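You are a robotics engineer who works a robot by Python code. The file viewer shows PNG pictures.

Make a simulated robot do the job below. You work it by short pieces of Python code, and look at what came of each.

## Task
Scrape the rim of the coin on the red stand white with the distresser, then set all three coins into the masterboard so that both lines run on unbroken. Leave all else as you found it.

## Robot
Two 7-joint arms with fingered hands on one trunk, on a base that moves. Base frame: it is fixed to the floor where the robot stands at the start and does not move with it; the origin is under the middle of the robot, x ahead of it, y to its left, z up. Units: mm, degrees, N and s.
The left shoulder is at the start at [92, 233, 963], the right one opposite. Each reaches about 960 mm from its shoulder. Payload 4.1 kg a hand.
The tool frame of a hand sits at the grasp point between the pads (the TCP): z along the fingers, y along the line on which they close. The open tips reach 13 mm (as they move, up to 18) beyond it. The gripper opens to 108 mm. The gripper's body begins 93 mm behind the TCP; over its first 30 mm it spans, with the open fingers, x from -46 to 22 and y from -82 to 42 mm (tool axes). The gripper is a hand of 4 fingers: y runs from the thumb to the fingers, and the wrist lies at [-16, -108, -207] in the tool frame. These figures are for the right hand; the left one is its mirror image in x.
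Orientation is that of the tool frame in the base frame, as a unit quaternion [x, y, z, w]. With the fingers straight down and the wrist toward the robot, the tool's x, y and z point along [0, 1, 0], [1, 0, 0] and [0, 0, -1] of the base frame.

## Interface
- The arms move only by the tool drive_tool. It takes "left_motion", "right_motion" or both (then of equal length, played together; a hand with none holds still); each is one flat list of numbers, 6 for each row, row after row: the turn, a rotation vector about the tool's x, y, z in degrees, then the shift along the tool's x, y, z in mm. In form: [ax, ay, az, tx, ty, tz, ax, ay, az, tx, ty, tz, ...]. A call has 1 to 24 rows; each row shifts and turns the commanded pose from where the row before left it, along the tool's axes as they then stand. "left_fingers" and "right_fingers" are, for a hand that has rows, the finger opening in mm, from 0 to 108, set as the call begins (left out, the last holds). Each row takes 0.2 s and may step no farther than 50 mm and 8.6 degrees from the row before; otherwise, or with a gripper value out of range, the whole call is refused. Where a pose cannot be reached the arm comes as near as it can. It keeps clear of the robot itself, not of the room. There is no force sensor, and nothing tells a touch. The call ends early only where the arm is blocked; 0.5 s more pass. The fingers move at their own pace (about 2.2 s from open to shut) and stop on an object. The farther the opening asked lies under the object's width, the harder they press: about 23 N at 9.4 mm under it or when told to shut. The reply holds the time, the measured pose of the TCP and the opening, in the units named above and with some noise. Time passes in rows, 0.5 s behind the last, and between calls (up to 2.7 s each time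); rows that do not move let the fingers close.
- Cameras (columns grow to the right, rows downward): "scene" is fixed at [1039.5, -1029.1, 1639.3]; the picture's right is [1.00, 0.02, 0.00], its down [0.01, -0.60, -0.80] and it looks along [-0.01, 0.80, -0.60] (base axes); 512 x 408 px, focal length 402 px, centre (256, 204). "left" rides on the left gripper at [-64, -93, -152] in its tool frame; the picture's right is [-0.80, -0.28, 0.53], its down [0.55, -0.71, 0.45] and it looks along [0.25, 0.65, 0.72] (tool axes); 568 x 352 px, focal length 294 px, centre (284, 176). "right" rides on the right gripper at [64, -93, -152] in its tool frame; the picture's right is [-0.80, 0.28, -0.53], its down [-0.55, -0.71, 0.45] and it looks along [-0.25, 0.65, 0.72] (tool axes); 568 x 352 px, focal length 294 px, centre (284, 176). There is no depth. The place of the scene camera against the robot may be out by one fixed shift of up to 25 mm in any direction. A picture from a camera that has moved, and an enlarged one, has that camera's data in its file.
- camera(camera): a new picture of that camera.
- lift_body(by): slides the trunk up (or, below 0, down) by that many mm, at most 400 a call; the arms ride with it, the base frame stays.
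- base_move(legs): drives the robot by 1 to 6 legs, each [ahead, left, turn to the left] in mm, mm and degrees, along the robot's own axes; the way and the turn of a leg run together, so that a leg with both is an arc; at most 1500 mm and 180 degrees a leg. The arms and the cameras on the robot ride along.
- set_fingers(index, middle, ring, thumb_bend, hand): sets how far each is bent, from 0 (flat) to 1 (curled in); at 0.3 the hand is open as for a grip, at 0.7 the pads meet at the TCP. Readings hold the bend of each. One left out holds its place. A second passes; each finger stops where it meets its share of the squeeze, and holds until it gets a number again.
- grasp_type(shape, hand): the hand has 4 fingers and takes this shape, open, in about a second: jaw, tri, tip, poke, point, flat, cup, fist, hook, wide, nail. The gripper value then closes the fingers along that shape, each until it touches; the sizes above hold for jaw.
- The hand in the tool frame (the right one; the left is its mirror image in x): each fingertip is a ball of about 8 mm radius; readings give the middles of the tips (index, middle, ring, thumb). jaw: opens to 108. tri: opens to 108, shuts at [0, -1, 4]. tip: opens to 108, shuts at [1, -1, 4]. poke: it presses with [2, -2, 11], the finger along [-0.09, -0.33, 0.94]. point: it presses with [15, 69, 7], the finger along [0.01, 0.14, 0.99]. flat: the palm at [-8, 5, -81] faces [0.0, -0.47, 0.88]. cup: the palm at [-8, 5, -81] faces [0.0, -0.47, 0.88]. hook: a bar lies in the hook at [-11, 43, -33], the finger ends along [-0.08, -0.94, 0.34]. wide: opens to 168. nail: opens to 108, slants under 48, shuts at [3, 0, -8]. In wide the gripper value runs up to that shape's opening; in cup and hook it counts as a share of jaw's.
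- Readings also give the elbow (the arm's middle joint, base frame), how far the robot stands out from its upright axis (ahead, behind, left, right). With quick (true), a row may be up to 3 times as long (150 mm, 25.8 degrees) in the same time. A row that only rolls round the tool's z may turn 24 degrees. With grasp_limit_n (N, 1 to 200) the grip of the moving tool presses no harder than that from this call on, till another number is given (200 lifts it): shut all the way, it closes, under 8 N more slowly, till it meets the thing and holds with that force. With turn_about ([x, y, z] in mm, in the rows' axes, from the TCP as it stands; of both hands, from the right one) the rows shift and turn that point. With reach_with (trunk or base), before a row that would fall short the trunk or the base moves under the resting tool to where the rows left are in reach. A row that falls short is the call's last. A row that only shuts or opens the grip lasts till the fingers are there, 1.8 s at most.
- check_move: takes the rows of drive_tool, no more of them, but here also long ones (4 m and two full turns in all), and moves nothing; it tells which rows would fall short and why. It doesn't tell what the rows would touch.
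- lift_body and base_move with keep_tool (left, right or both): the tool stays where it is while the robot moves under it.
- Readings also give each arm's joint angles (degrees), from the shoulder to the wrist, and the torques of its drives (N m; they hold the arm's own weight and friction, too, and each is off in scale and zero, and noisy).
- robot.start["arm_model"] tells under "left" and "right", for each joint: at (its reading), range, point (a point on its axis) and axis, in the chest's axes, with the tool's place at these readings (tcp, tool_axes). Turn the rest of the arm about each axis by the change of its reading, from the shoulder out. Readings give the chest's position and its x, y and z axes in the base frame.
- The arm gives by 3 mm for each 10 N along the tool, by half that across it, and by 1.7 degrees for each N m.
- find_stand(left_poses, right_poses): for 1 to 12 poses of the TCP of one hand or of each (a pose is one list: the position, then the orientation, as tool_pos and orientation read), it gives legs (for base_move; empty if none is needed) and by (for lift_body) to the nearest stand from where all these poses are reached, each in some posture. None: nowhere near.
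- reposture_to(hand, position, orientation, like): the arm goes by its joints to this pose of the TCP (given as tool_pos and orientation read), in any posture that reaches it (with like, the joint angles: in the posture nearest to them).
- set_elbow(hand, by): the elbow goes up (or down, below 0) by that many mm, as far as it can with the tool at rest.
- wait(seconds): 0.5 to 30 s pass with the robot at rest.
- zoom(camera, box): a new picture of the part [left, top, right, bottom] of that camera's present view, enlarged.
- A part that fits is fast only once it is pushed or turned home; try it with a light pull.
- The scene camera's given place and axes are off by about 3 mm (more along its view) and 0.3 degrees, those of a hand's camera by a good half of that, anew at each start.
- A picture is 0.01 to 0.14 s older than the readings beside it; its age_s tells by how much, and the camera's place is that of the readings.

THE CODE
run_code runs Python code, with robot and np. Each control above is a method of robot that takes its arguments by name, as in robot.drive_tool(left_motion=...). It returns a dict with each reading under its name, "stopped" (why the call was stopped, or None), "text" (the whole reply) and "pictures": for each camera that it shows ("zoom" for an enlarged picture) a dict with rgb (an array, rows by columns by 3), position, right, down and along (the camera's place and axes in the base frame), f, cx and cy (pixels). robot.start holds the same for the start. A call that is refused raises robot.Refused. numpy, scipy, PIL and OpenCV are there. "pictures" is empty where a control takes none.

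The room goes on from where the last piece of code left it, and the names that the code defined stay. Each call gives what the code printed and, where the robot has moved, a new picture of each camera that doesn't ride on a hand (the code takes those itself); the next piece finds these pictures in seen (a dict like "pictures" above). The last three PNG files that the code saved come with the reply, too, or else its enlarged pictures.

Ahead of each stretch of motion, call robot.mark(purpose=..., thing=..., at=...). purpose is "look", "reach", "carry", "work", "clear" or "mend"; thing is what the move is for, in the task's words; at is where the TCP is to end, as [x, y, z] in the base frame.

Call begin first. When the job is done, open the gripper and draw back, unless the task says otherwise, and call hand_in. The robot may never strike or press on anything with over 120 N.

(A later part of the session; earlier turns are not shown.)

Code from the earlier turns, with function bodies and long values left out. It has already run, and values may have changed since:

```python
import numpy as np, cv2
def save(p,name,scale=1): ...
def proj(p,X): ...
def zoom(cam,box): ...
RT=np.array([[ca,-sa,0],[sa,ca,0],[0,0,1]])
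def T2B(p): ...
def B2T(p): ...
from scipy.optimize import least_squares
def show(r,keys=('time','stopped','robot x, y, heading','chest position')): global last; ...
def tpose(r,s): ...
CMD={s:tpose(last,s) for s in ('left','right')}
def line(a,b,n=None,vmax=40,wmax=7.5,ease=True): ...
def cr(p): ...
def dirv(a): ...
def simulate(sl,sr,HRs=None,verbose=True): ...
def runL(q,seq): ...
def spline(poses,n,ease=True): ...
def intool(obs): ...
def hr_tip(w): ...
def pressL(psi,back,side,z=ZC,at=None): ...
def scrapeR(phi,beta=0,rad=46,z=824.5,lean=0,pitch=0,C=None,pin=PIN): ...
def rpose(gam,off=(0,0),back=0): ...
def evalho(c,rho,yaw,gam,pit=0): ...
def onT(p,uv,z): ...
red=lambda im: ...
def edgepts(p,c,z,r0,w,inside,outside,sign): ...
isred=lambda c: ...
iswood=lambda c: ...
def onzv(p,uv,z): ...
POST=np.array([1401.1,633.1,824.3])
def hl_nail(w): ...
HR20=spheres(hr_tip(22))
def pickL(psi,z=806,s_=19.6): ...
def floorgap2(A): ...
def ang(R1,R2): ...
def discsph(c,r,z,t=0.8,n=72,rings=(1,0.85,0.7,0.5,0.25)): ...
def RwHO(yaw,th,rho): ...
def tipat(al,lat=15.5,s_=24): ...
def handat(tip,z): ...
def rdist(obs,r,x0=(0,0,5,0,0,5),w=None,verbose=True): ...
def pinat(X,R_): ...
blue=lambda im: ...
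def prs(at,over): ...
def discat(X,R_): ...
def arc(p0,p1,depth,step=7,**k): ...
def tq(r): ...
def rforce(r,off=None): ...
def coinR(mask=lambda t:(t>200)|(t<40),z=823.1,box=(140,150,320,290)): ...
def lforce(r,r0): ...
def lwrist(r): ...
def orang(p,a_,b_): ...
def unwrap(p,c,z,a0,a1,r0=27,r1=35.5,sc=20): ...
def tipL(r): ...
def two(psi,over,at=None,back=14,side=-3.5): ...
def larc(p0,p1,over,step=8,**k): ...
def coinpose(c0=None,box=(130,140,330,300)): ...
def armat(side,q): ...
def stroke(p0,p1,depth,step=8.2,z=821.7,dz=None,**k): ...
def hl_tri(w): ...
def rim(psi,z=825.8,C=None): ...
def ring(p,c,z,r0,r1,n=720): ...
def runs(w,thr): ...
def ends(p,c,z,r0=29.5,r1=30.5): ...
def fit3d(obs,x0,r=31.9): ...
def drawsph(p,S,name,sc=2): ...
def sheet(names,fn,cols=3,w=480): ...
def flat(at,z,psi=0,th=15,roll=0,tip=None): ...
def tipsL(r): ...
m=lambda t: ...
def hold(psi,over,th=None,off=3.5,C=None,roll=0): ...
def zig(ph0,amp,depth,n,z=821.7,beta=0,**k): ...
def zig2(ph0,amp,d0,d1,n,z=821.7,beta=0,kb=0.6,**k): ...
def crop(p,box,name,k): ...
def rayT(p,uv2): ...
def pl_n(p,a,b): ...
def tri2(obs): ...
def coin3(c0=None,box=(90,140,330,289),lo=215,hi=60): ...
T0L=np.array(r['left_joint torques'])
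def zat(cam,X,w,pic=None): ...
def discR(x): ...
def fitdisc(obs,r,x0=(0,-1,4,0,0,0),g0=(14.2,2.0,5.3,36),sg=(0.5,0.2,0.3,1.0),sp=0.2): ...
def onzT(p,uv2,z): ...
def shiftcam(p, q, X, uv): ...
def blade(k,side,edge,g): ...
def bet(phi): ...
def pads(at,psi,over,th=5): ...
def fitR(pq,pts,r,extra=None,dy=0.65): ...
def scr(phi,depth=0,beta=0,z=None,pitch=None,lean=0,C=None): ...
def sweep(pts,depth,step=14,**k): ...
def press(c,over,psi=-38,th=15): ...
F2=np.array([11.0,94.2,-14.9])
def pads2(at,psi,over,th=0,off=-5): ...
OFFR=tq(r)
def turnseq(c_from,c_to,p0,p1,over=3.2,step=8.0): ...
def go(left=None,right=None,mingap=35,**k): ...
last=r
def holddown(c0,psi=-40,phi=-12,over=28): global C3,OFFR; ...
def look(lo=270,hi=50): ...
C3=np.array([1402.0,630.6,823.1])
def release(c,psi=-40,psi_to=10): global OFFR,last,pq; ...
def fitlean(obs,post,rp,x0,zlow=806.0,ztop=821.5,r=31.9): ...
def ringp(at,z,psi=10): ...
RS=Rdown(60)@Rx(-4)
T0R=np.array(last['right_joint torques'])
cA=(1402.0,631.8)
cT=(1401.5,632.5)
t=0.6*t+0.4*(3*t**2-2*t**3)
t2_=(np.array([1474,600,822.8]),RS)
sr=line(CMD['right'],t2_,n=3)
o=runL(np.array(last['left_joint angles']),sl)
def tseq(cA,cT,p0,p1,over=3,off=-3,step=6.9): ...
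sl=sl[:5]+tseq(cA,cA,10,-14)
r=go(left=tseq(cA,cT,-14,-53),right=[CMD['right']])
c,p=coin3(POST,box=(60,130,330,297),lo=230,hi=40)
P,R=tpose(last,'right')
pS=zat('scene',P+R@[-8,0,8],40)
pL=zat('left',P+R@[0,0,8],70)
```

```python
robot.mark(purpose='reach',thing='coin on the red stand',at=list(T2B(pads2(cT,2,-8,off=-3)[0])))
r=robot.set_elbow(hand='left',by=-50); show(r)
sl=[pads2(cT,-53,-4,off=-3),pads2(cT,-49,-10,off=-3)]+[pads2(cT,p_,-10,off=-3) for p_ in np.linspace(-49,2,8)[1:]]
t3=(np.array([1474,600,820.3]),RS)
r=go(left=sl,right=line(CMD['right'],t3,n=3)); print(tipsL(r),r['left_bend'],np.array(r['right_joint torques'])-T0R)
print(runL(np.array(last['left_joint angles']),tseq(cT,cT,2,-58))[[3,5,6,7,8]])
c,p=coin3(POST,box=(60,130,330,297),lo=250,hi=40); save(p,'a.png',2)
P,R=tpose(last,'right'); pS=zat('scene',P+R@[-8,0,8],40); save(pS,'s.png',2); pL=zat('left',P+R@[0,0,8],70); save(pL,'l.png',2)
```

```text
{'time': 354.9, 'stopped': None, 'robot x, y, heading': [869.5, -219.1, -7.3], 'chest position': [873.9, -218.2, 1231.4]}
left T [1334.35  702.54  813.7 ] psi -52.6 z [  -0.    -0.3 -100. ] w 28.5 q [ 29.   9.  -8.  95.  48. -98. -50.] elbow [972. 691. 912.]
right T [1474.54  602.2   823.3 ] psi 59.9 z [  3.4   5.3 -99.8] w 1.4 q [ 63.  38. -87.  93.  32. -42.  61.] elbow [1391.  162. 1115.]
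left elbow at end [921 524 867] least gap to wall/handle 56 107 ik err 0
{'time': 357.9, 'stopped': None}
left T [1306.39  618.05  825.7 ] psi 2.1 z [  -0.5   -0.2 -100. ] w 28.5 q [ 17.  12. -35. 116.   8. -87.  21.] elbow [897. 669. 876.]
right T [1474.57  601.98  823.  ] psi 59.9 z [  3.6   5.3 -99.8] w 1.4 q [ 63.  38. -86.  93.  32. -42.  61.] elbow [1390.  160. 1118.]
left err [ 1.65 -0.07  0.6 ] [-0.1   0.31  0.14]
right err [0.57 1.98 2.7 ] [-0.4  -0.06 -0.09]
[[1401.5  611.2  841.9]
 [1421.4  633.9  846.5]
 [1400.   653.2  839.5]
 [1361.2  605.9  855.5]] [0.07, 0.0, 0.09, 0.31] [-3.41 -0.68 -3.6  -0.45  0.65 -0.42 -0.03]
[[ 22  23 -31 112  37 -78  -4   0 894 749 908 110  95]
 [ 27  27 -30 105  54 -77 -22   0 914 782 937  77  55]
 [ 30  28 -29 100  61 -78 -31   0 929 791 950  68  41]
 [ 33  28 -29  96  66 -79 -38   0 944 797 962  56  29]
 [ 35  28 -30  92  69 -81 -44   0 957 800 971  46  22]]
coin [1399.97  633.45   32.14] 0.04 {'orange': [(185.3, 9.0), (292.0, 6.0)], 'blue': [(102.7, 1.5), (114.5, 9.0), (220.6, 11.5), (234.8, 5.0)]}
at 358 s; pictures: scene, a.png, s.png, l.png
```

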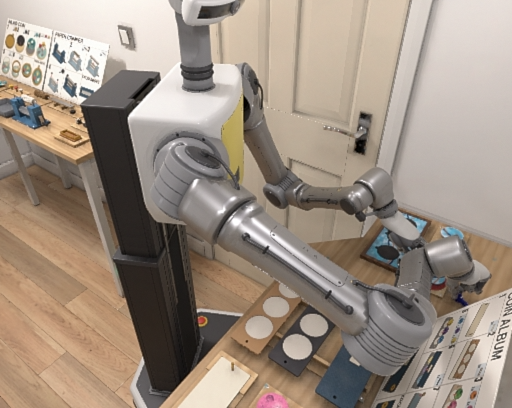

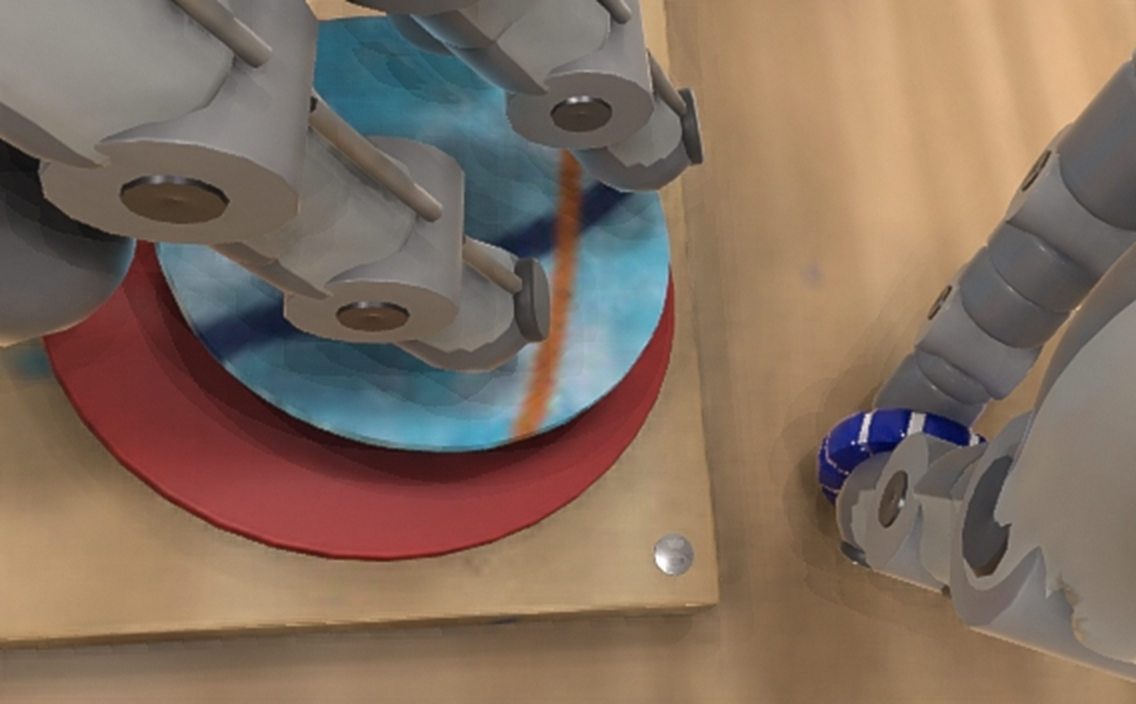

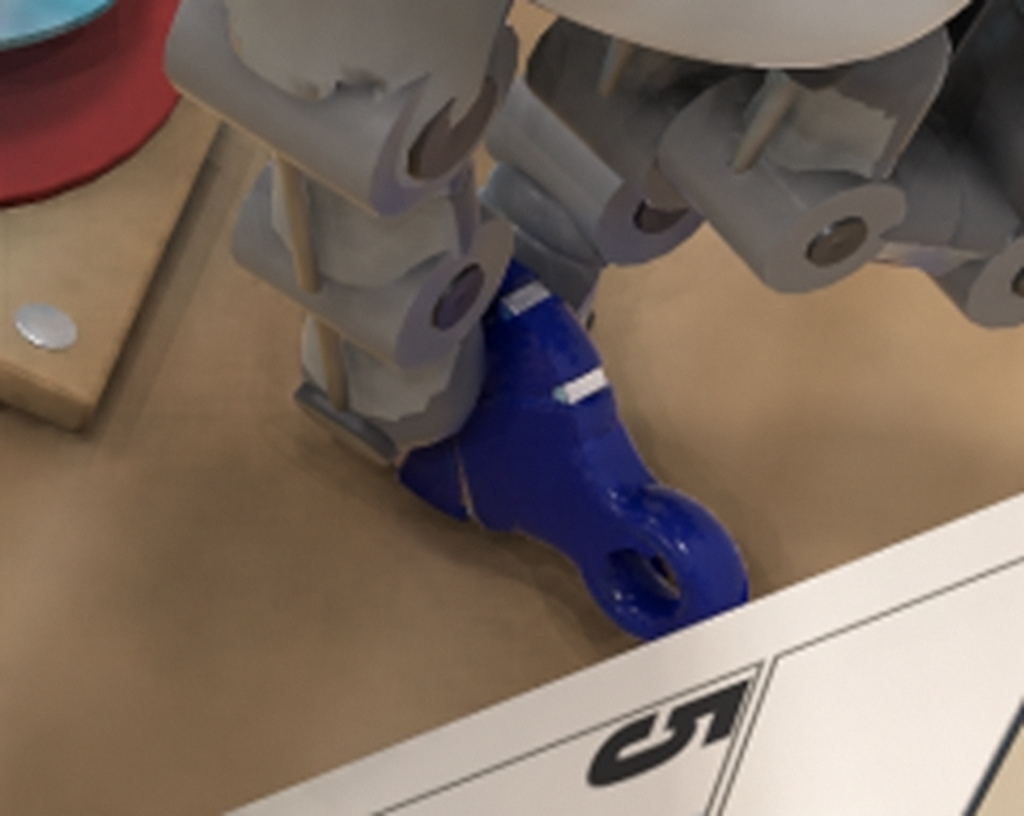

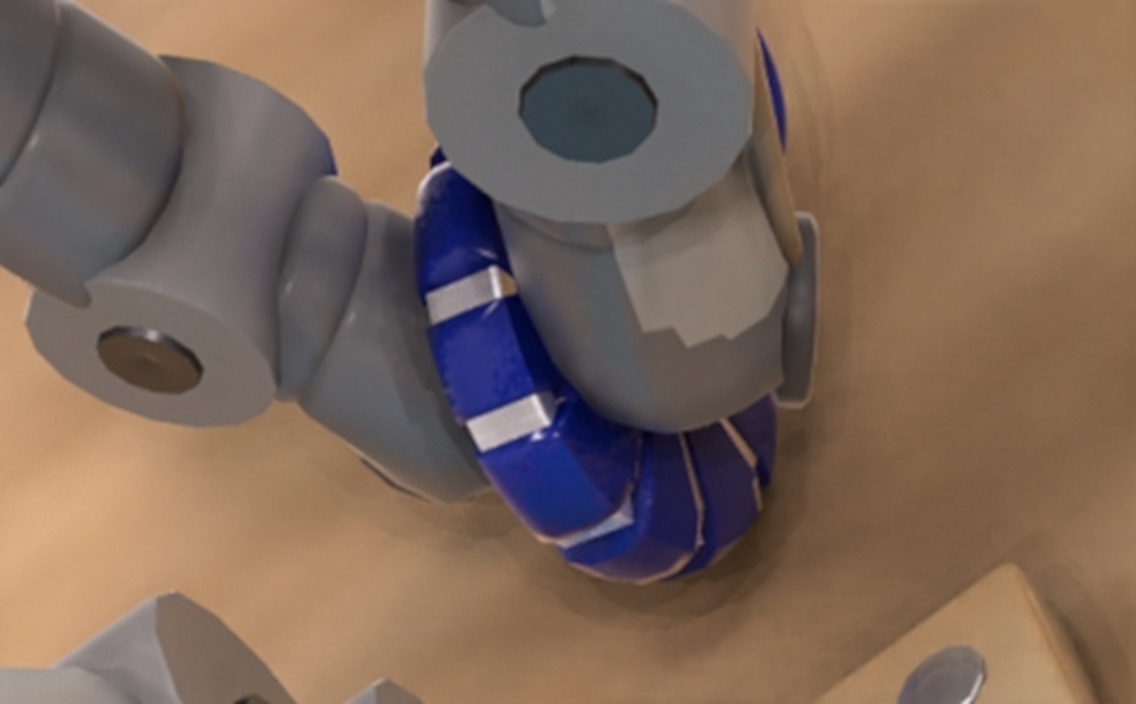

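```python
def pads2(at,psi,over,th=0,off=-5,roll=0):
    return flat(np.array(at[:2])+off*dirv(psi)[:2],830.0-over,psi,th,roll=roll,tip=F2)
def tseq(cA,cT,p0,p1,over=3,off=-3,step=6.9,roll=3.5):
    n=int(np.ceil(abs(p1-p0)/step)); t=np.arange(1,n+1)/n; t=0.6*t+0.4*(3*t**2-2*t**3)
    return [pads2(np.array(cA[:2])+(np.array(cT[:2])-cA[:2])*k,p0+(p1-p0)*k,over,off=off,roll=roll) for k in t]
cA=(1400.0,633.4)
sl=[pads2(cA,2,-3,off=-3,roll=1.5),pads2(cA,2,1,off=-3,roll=2),pads2(cA,2,3,off=-3,roll=2.5)]+tseq(cA,cT,2,-47)
t4=(np.array([1474,600,822.3]),RS)
robot.mark(purpose='work',thing='coin on the red stand',at=list(T2B(sl[-1][0])))
r=go(left=sl,right=[t4],rf=10); print(tipsL(r),r['left_bend'],r['right_fingertips'])
c,p=coin3(POST,box=(60,130,330,297),lo=230,hi=40); save(p,'a.png',2)
P,R=tpose(last,'right'); pS=zat('scene',P+R@[-8,0,8],40); save(pS,'s.png',2)
pq0=zoom('right',[245,208,315,251]); save(pq0,'r.png',2); pq=cr(pq0)
```

```text
left elbow at end [921 798 952] least gap to wall/handle 61 35 ik err 0
{'time': 360.6, 'stopped': None}
left T [1327.45  695.98  813.1 ] psi -46.9 z [  4.8   3.9 -99.8] w 29.6 q [ 30.  31. -33. 104.  59. -73. -29.] elbow [916. 807. 958.]
right T [1473.26  600.71  823.8 ] psi 59.9 z [  3.4   5.3 -99.8] w 10.5 q [ 63.  38. -86.  93.  32. -42.  61.] elbow [1391.  159. 1116.]
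left err [-0.39 -0.74  1.64] [-0.17 -0.21  0.1 ]
right err [-0.74  0.71  1.5 ] [-0.4   0.06 -0.09]
[[1383.5  617.4  829.1]
 [1413.6  618.7  835.7]
 [1414.8  648.5  830.7]
 [1352.7  645.6  842.5]] [0.06, 0.0, 0.09, 0.3] [[1.4, 11.5, 3.6], [-9.5, -3.9, -50.9], [-27.6, -7.1, -60.7], [-0.4, -14.1, 3.6]]
coin [1401.43  633.86   32.07] 0.07 {'orange': [(10.6, 5.5), (249.0, 5.5)], 'blue': [(116.5, 5.0), (123.8, 6.0), (202.9, 19.5), (343.9, 9.5)]}
at 361 s; pictures: scene, a.png, s.png, r.png
```

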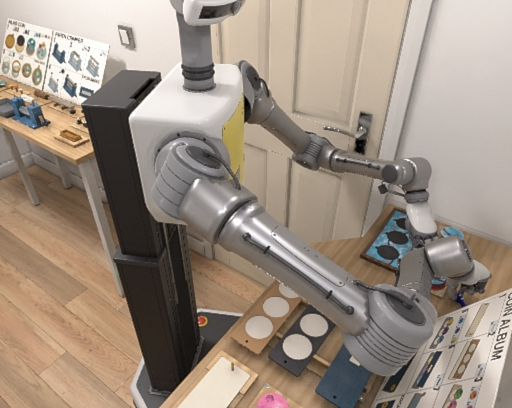

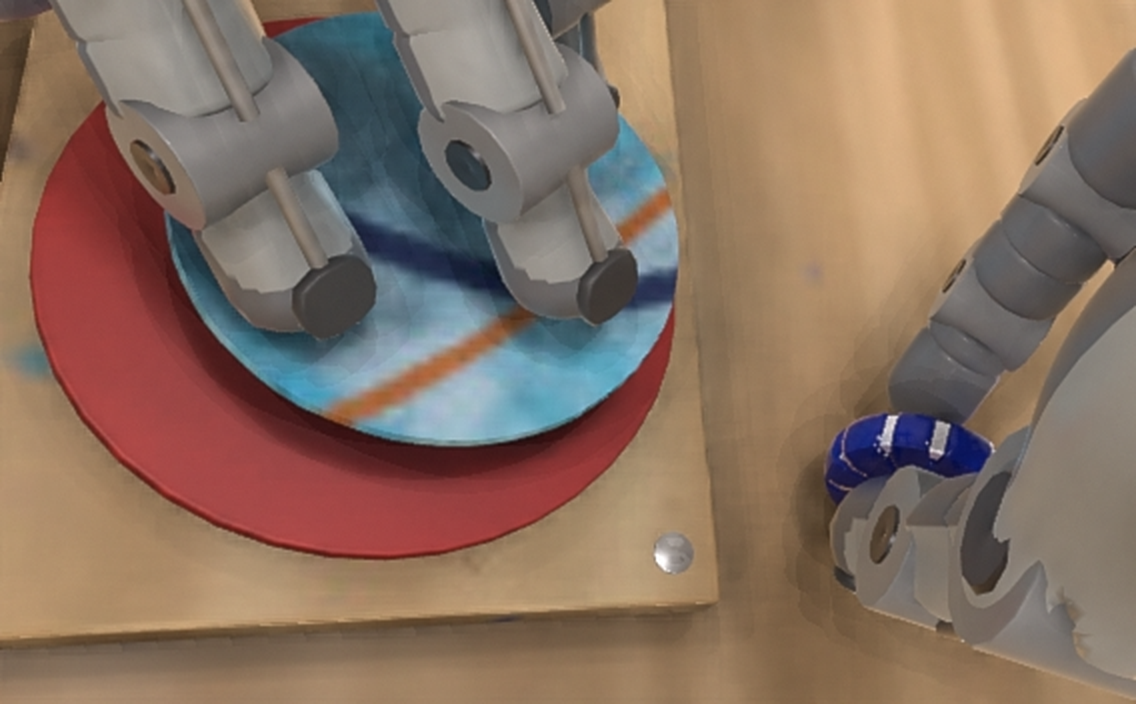

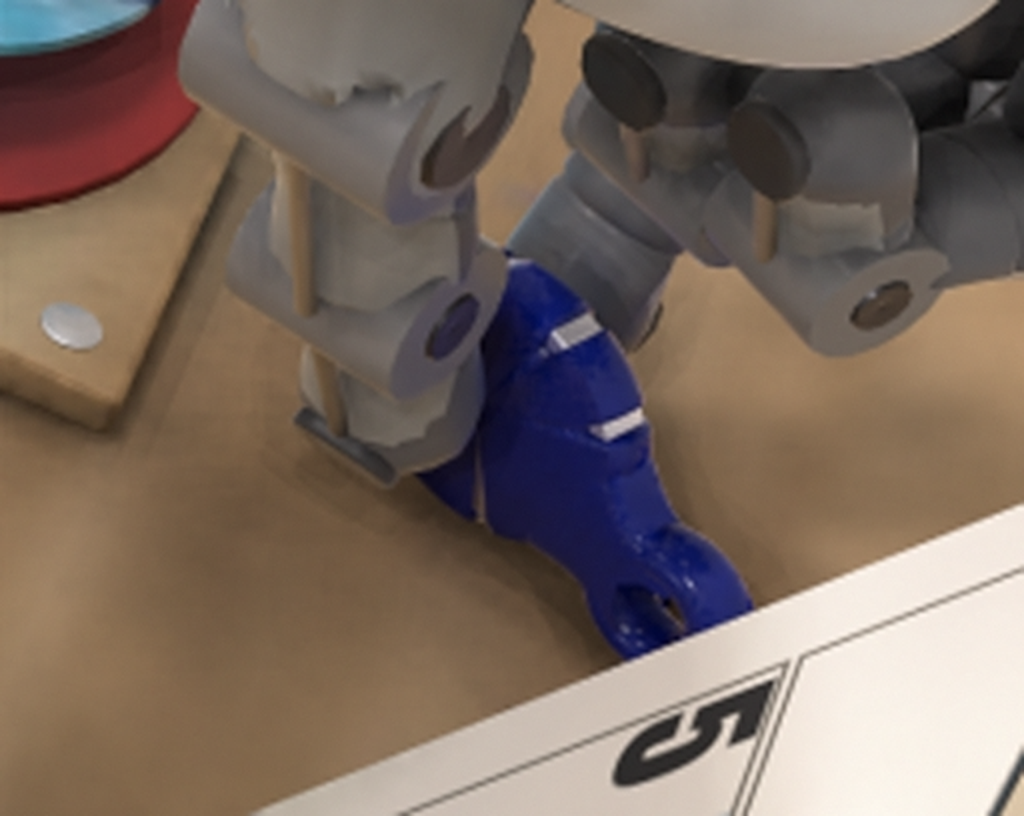

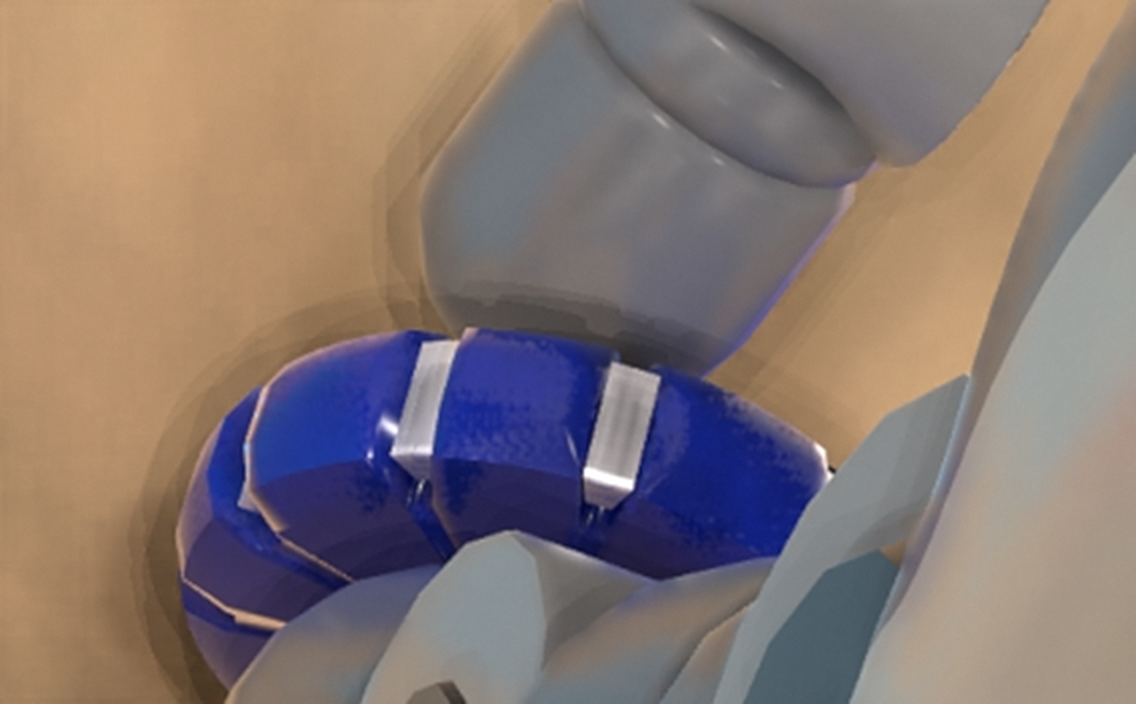

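```python
def fitT(pq,pts,r,zc):
    P,R=tpose(r,'right'); g=(13.78,1.85,5.2,0,36)
    def f(x):
        Rd=discR(x); X=np.array([P+R@(x[:3]+Rd@blade(k,s,e,g)) for k,s,e,_ in pts]); d=np.linalg.norm(X[0]-B2T(pq['position']))
        return np.r_[((proj(pq,X@RT.T)*2-np.array([q[3] for q in pts]))/2*d/pq['f']).ravel()/0.12,((P+R@x[:3])[2]-zc)/0.1,x[3]/8,x[4]/8]
    s=least_squares(f,[0,-1,8,3,0,15.]); x=s.x; Rd=discR(x); nt=x[:3]+Rd@blade(4,0,0,g)
    print('centre',x[:3].round(1),'tilts',x[3:].round(1),'notch',nt.round(1),'axis',Rd[:,1].round(2),'res',np.abs(s.fun).max().round(1)); return x
pts=[(2,1,1,(612,361)),(2,1,-1,(660,375)),(2,-1,1,(585,472)),(2,-1,-1,(634,485)),(3,1,1,(423,342)),(3,1,-1,(459,341)),(3,-1,1,(392,454)),(4,-1,1,(239,504))]
xs=fitT(pq,pts,last,815.2)
```

```text
centre [-1.6 -0.1  8.6] tilts [ 3.5 -2.3 15.6] notch [12.2 -0.7  9.2] axis [0.04 1.   0.06] res 2.2
at 361 s; pictures: none, as the robot has not moved
```

```python
P,R=tpose(last,'right'); Pc,Rc=CMD['right']; t5=(Pc+Rc@[-4.5,1.0,7.6],Rc)
sl=[pads2(cT,-47,-4,off=-3,roll=2),pads2(cT,-44,-10,off=-3,roll=1),pads2(cT,-40,-12,off=-5)]
robot.mark(purpose='mend',thing='distresser',at=list(T2B(t5[0])))
r=go(left=sl,right=line(CMD['right'],t5,n=3),mingap=30)
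r=go(right=[t5],rf=0); print(r['right_fingertips'])
r=robot.grasp_type(shape='flat',hand='left'); last=r; print(r['left_bend'],r['right_fingertips'])
c,p=coin3(POST,box=(60,130,330,297),lo=230,hi=40); save(p,'a.png',2)
pq0=zoom('right',[240,205,310,248]); save(pq0,'r.png',2); pq=cr(pq0)
```

```text
left elbow at end [914 801 952] least gap to wall/handle 52 21 ik err 0
Traceback (most recent call last):
  File "code250", line 4, in <module>
    r=go(left=sl,right=line(CMD['right'],t5,n=3),mingap=30)
  File "code232", line 8, in go
    assert g>=mingap, 'elbow too near the wall or handle'
           ^^^^^^^^^
AssertionError: elbow too near the wall or handle
at 361 s; pictures: none, as the robot has not moved
```

```python
r=robot.set_elbow(hand='left',by=-50); show(r)
r=go(left=sl,right=line(CMD['right'],t5,n=3))
r=go(right=[t5],rf=0); print(r['right_fingertips'])
r=robot.grasp_type(shape='flat',hand='left'); last=r; print(r['left_bend'],r['right_fingertips'])
c,p=coin3(POST,box=(60,130,330,297),lo=230,hi=40); save(p,'a.png',2)
pq0=zoom('right',[240,205,310,248]); save(pq0,'r.png',2); pq=cr(pq0)
```

```text
{'time': 361.8, 'stopped': None, 'robot x, y, heading': [869.5, -219.1, -7.3], 'chest position': [873.9, -220.4, 1230.8]}
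left T [1328.31  695.97  813.7 ] psi -46.8 z [  5.1   3.9 -99.8] w 28.3 q [ 25.  16. -17. 102.  49. -88. -39.] elbow [933. 722. 910.]
right T [1473.27  600.35  824.  ] psi 59.9 z [  3.4   5.3 -99.8] w 10.5 q [ 63.  38. -86.  93.  32. -42.  61.] elbow [1385.  160. 1116.]
left elbow at end [934 713 904] least gap to wall/handle 74 88 ik err 0
{'time': 363.6, 'stopped': None}
left T [1317.98  687.17  829.4 ] psi -40.0 z [   0.     0.3 -100. ] w 27.1 q [ 24.  15. -16. 106.  46. -91. -30.] elbow [932. 714. 903.]
right T [1477.29  600.33  815.3 ] psi 59.9 z [  3.4   5.3 -99.8] w 10.5 q [ 63.  38. -87.  92.  32. -41.  61.] elbow [1385.  161. 1113.]
left err [-0.46 -0.67  2.3 ] [ 0.16 -0.01  0.01]
right err [-1.37  1.25  0.51] [-0.4   0.06 -0.09]
{'time': 364.9, 'stopped': None}
left T [1317.96  687.03  829.4 ] psi -40.0 z [   0.     0.3 -100. ] w 27.1 q [ 24.  15. -16. 106.  46. -91. -30.] elbow [932. 714. 903.]
right T [1477.29  600.33  815.3 ] psi 59.9 z [  3.4   5.3 -99.8] w 2.1 q [ 63.  38. -87.  92.  32. -41.  61.] elbow [1385.  161. 1113.]
right err [-1.37  1.25  0.51] [-0.4   0.06 -0.09]
[[1.6, 7.9, 3.6], [-8.7, -3.9, -56.8], [-27.3, -6.7, -66.8], [0.5, -8.8, 3.0]]
[0.01, 0.0, 0.0, 0.3] [[2.3, 8.0, 3.2], [-8.7, -3.0, -62.6], [-27.6, -5.4, -70.3], [0.5, -8.8, 3.0]]
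coin [1401.99  637.81   32.  ] 0.05 {'orange': [(168.6, 6.0), (246.7, 6.0)], 'blue': [(179.3, 5.0), (342.5, 9.0)]}
at 366 s; pictures: scene, a.png, r.png
```

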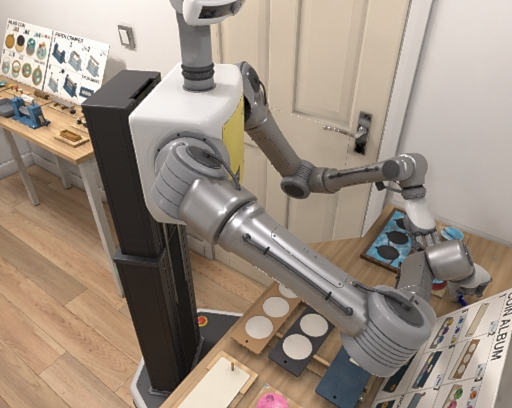

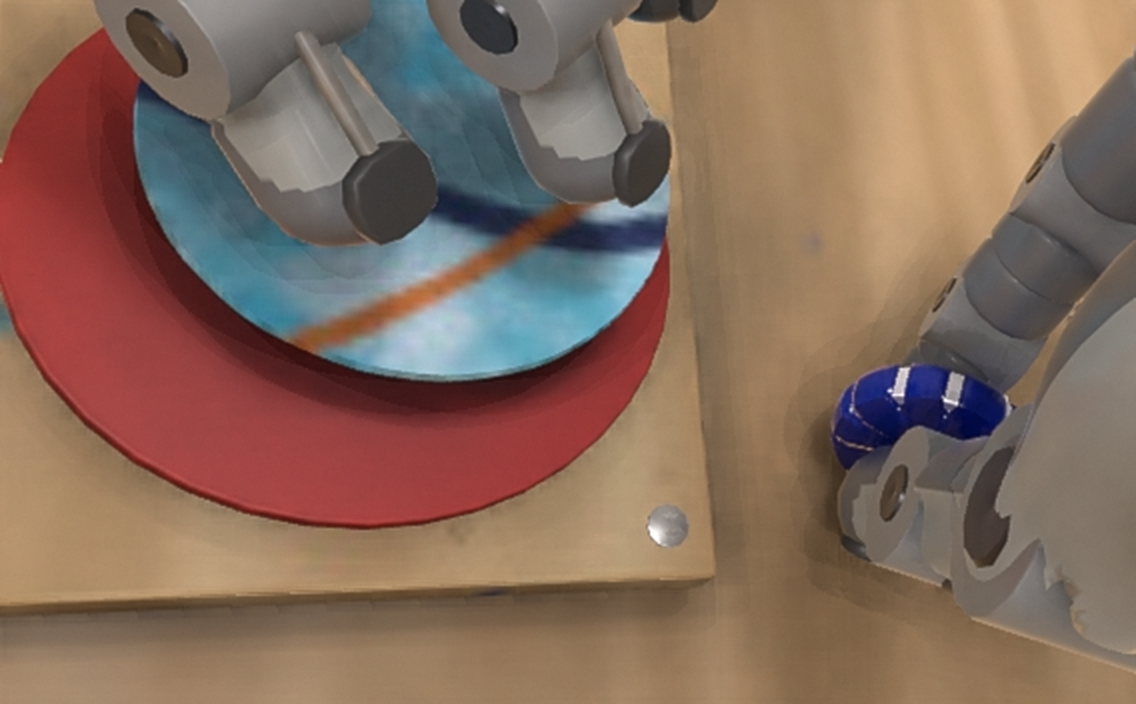

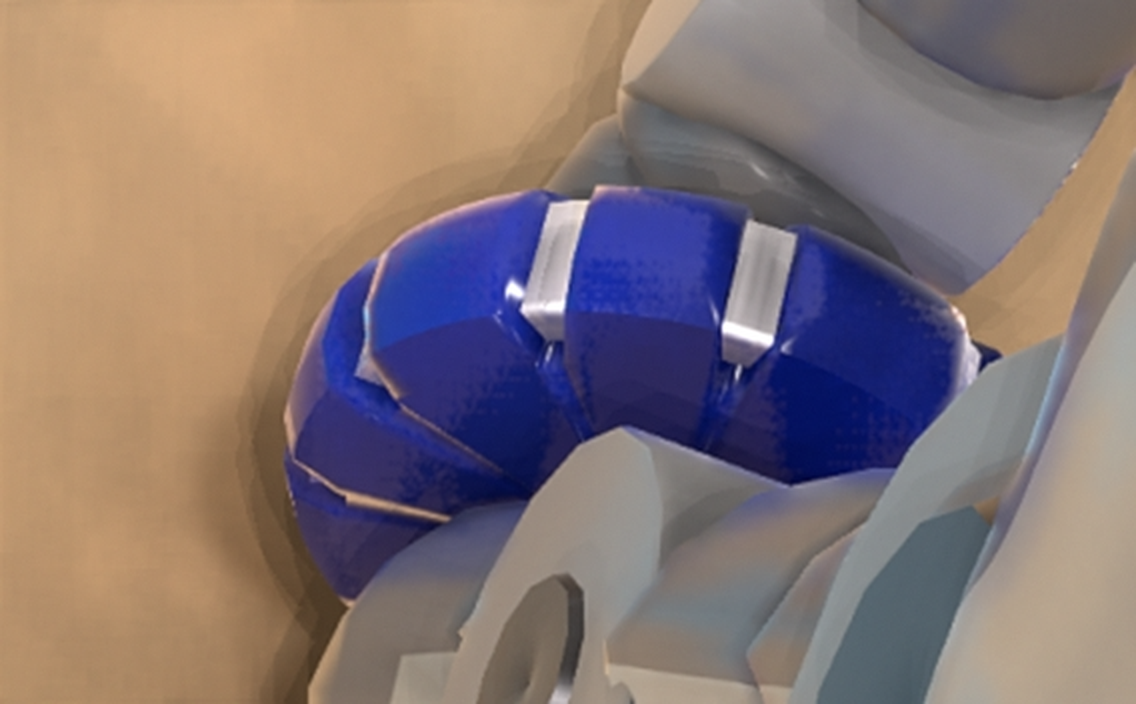

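```python
pts=[(2,1,1,(748,219)),(2,1,-1,(797,233)),(2,-1,1,(722,330)),(2,-1,-1,(773,344)),(3,1,1,(552,203)),(3,1,-1,(589,201)),(3,-1,1,(521,311)),(4,-1,1,(356,375))]
xs=fitT(pq,pts,last,815.2); nt,Rd=fitR(pq,pts,last)
```

```text
centre [1.7 2.9 0.3] tilts [ 5.7 -2.3 17.3] notch [15.5  2.3  0.4] axis [0.04 0.99 0.1 ] res 1.9
centre [ 2.4  1.1 -2.1] tilts [ 6.3 -0.5 16.1] notch [16.2  0.9 -1.7] normal [ 1.   -0.01  0.03] axis [0.01 0.99 0.11] res 2.7
at 366 s; pictures: none, as the robot has not moved
```

```python
ps0=robot.camera(camera='scene')['pictures']['scene']; k=pS['f']/ps0['f']; x0=ps0['cx']-pS['cx']/k; y0=ps0['cy']-pS['cy']/k; print(k,x0,y0)
pS2=zoom('scene',[round(x0),round(y0+0.5),round(x0)+40,round(y0+0.5)+31]); print(pS2['f'],pS2['cx'],pS2['cy'],pS['cx'],pS['cy'])
save(pS2,'s.png',2); save(pS,'a.png',2)
```

```text
12.750434998757147 437.9153621210644 281.9973389219222
5149.6 -2329.6 -992.8 -2319.5 -994.5
at 366 s; pictures: s.png, a.png
```

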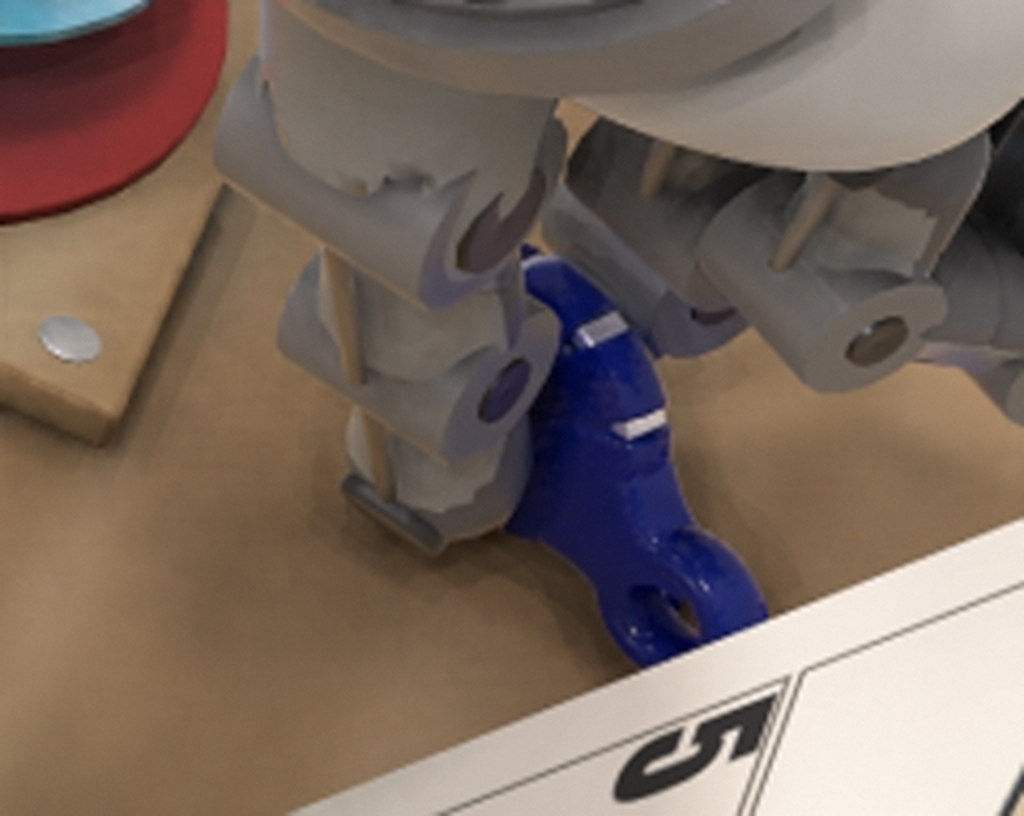

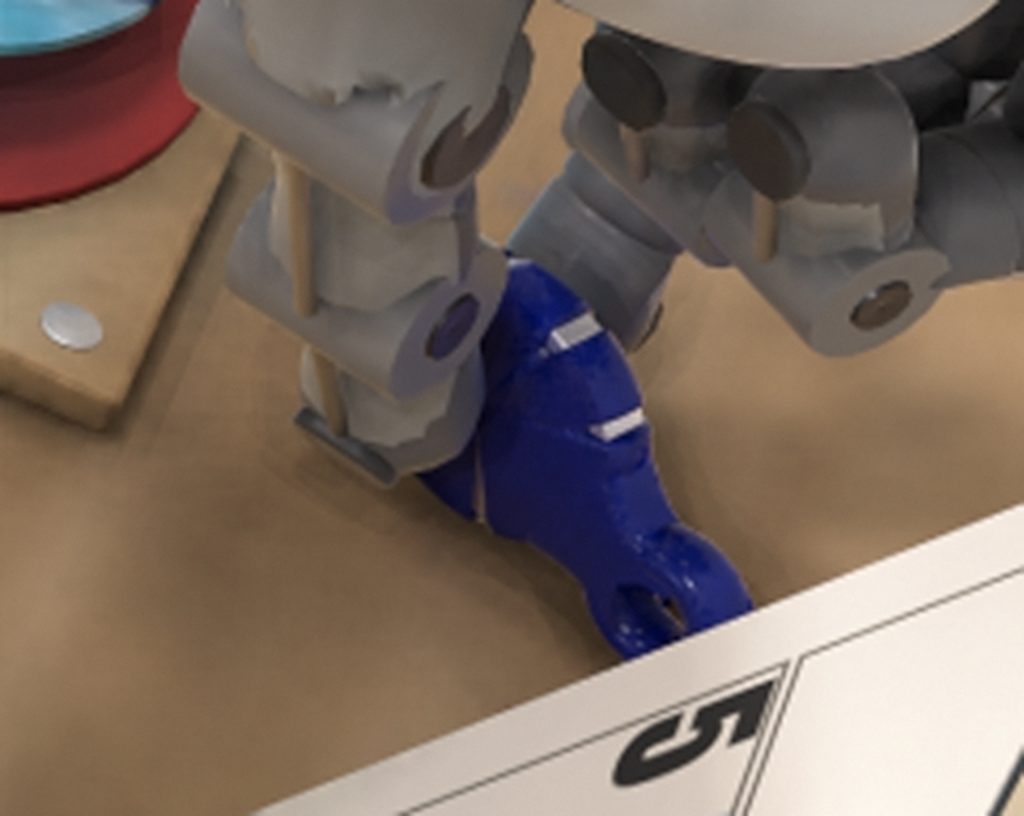

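```python
NOTCH=np.array([15.8,1.5,-0.7]); YAW=1.5; PIT=-6
def holddown(c0,psi=-40,phi=-12,over=28,via=None):
    global C3,OFFR
    C3=np.array([c0[0]+2.9,c0[1]-2.0,823.1])
    sl=line(CMD['left'],press(c0,-3,psi),n=3)+[press(c0,2,psi)]+line(press(c0,2,psi),press(c0,over,psi),n=4)
    sr=spline([CMD['right']]+(via or [])+[scr(phi,-6)],8)
    robot.mark(purpose='reach',thing='rim of the coin on the red stand',at=list(T2B(sr[-1][0])))
    r=go(left=sl,right=sr); print(tipsL(r),r['left_bend'],np.array(r['left_joint torques'])-T0L); OFFR=tq(r)
    c,p=coin3(C3,lo=235,hi=45); save(p,'a.png',2); C3=np.r_[c[:2],823.1]
    o=simulate([tpose(last,'left')],sweep([12,-99],5,step=14),HR20,verbose=False); print(o[:,[0,4]].round().T)
    p1=zoom('right',[225,200,305,250]); save(p1,'r.png',2)
C3=np.array([1404.5,636,823.1])
holddown((1402.0,637.8),via=[(CMD['right'][0]+[-1,1,11],CMD['right'][1]),scr(-20,-16,z=825.5)])
```

```text
left elbow at end [953 730 920] least gap to wall/handle 92 90 ik err 0
{'time': 368.6, 'stopped': None}
left T [1302.32  707.83  821.9 ] psi -39.8 z [-13.1  12.9 -98.3] w 0.0 q [ 27.  17. -20. 104.  42. -97. -28.] elbow [944. 727. 919.]
right T [1455.08  624.87  821.  ] psi 76.1 z [  2.6  10.  -99.5] w 2.4 q [ 68.  37. -94.  90.  41. -26.  48.] elbow [1398.  175. 1145.]
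left err [ 1.22 -0.83 10.54] [-2.21 -3.97 -0.04]
right err [-2.12  2.05 -1.15] [-0.07 -0.08 -0.36]
[[1377.7  626.9  830.7]
 [1403.7  636.9  827.9]
 [1408.1  664.9  829.2]
 [1338.   658.9  841.4]] [0.0, 0.0, 0.0, 0.3] [-6.81  0.37 -5.3  -9.58 -0.22 -2.62 -0.05]
coin [1403.57  636.08   32.14] 0.1 {'orange': [(8.1, 6.0), (246.6, 5.5)], 'blue': [(201.7, 5.5), (341.6, 9.0)]}
[[ 21.  27.  33.  34.  31.  26.  22.  19.]
 [ 24.  34.  62.  87.  97. 100. 104. 108.]]
at 369 s; pictures: scene, a.png, r.png
```

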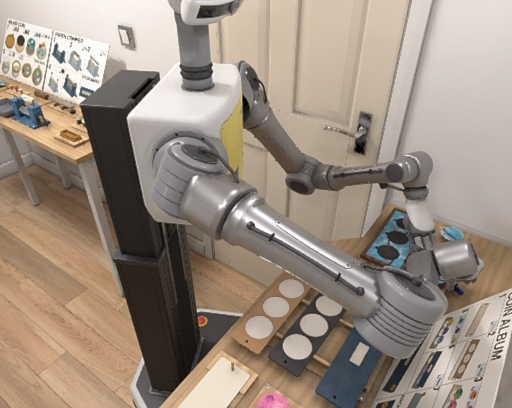

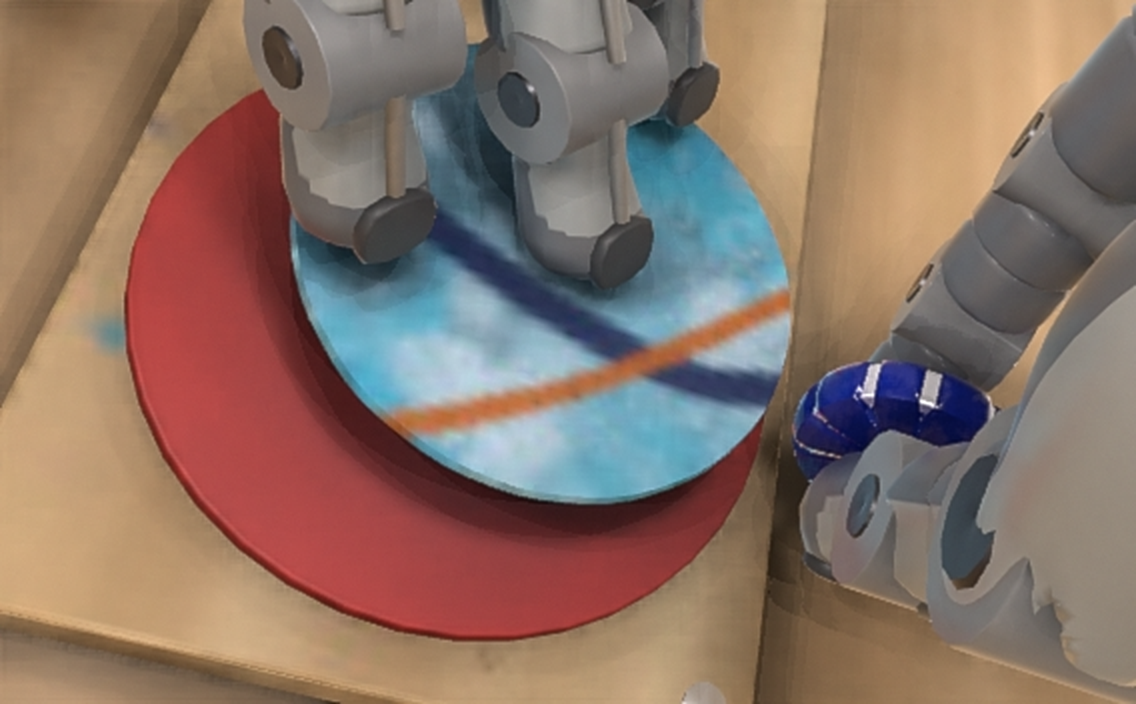

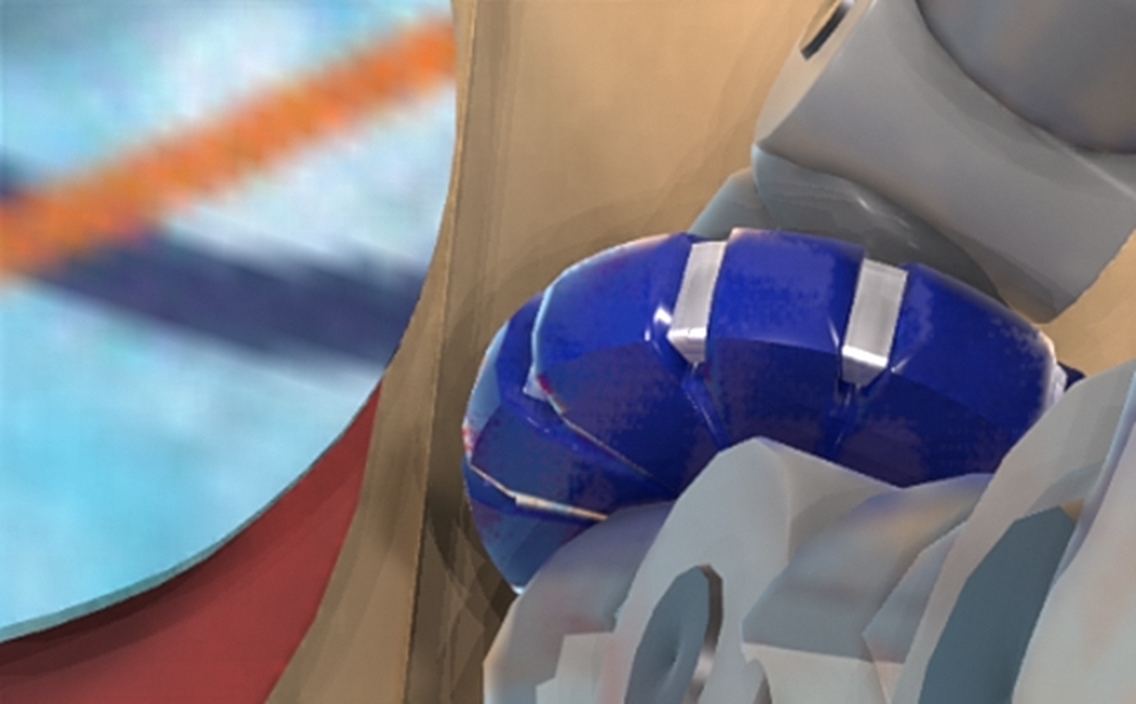

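```python
sr=[scr(-12,-4,z=824.3),scr(-12,-1,z=824),scr(-10,2,z=823.8),scr(-3,4,z=823.5),scr(6,5,z=823.3,beta=-3),scr(14,5.5,beta=-5)]
robot.mark(purpose='work',thing='rim of the coin on the red stand',at=list(T2B(sr[-1][0])))
r=go(left=[CMD['left']],right=sr,quick=True); c=look(lo=235)
```

```text
{'time': 370.3, 'stopped': None}
left T [1302.8   707.31  824.9 ] psi -40.1 z [-11.5  11.9 -98.6] w 0.0 q [ 27.  17. -19. 104.  42. -97. -28.] elbow [942. 725. 914.]
right T [1445.62  644.81  823.  ] psi 97.3 z [ -1.3  10.6 -99.4] w 2.6 q [  94.   25. -134.   82.   75.   13.   31.] elbow [1377.  301. 1265.]
left err [ 1.7  -1.35 13.54] [-2.85 -4.82 -0.29]
right err [0.39 1.65 0.85] [ 0.15 -0.03 -0.21]
[1399.9  638.3  828.1] [[2.3, 8.0, 3.2], [0.5, -8.8, 3.0]] F [-3.8  1.2]
coin [1398.06  638.7    32.42] 0.04 {'orange': [(16.3, 5.5), (254.7, 6.0)], 'blue': [(64.8, 13.5), (138.7, 7.5), (199.0, 2.5), (349.9, 9.5)]}
notch [1429.77  644.21  823.84] 32.2 phi 9.9
at 370 s; pictures: scene, a.png, r.png
```

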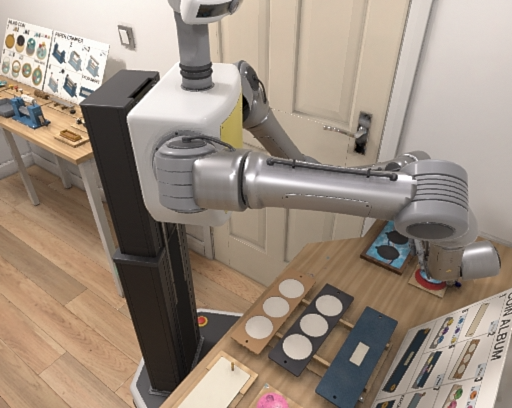

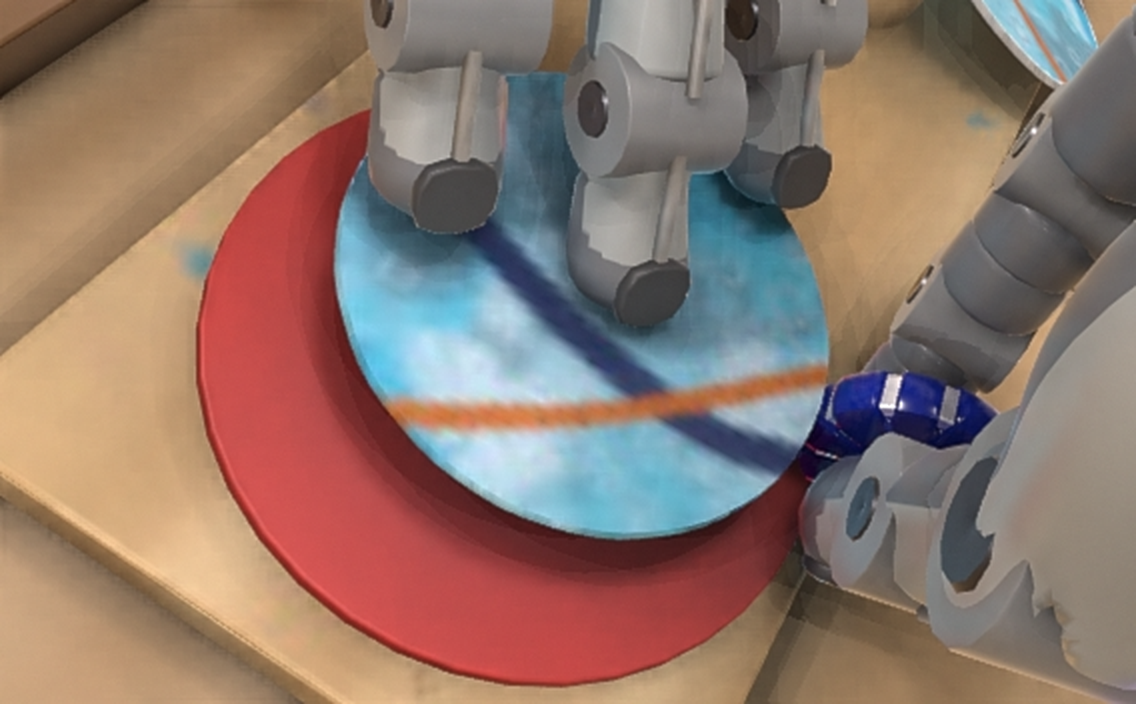

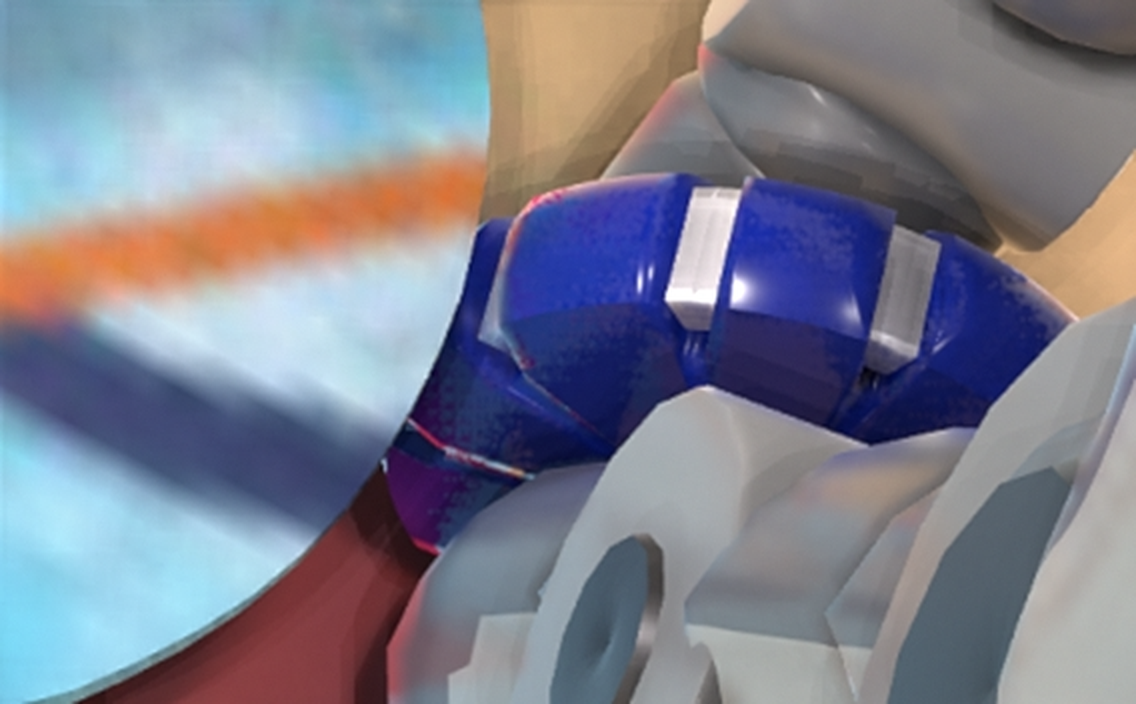

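```python
C3=np.array([1400.0,637.5,823.1])
sr=[scr(12,-3,beta=-5,z=823.5),scr(4,-7,beta=-3,z=824),scr(-4,-7,z=824),scr(-12,-7,z=824),scr(-20,-7,z=824)]
robot.mark(purpose='mend',thing='distresser',at=list(T2B(sr[-1][0])))
r=go(left=[CMD['left']],right=sr,quick=True); OFFR=tq(r); print(r['right_fingertips'])
c,p=coin3(C3,lo=235,hi=45); save(p,'a.png',2)
pq0=zoom('right',[240,205,310,248]); save(pq0,'r.png',2); pq=cr(pq0)
P,R=tpose(last,'right'); pS=zat('scene',P+R@[-8,0,8],40); save(pS,'s.png',2)
```

```text
{'time': 372.6, 'stopped': None}
left T [1302.85  705.65  824.4 ] psi -40.3 z [-11.4  11.7 -98.7] w 0.0 q [ 27.  17. -19. 105.  43. -97. -28.] elbow [944. 727. 911.]
right T [1449.66  617.74  824.7 ] psi 68.1 z [  4.    9.1 -99.5] w 3.0 q [ 64.  37. -87.  93.  33. -36.  55.] elbow [1387.  165. 1111.]
left err [ 1.75 -3.02 13.04] [-2.96 -4.87 -0.51]
right err [-1.26  0.73  1.55] [-0.35 -0.07 -0.43]
[[2.3, 8.0, 3.2], [-8.7, -3.0, -62.6], [-27.6, -5.4, -70.3], [0.5, -8.8, 3.0]]
coin [1398.46  636.81   31.85] 0.08 {'orange': [(15.9, 6.0), (254.7, 5.0)], 'blue': [(116.6, 2.5), (191.2, 20.0), (349.2, 9.0)]}
at 373 s; pictures: scene, a.png, r.png, s.png
```

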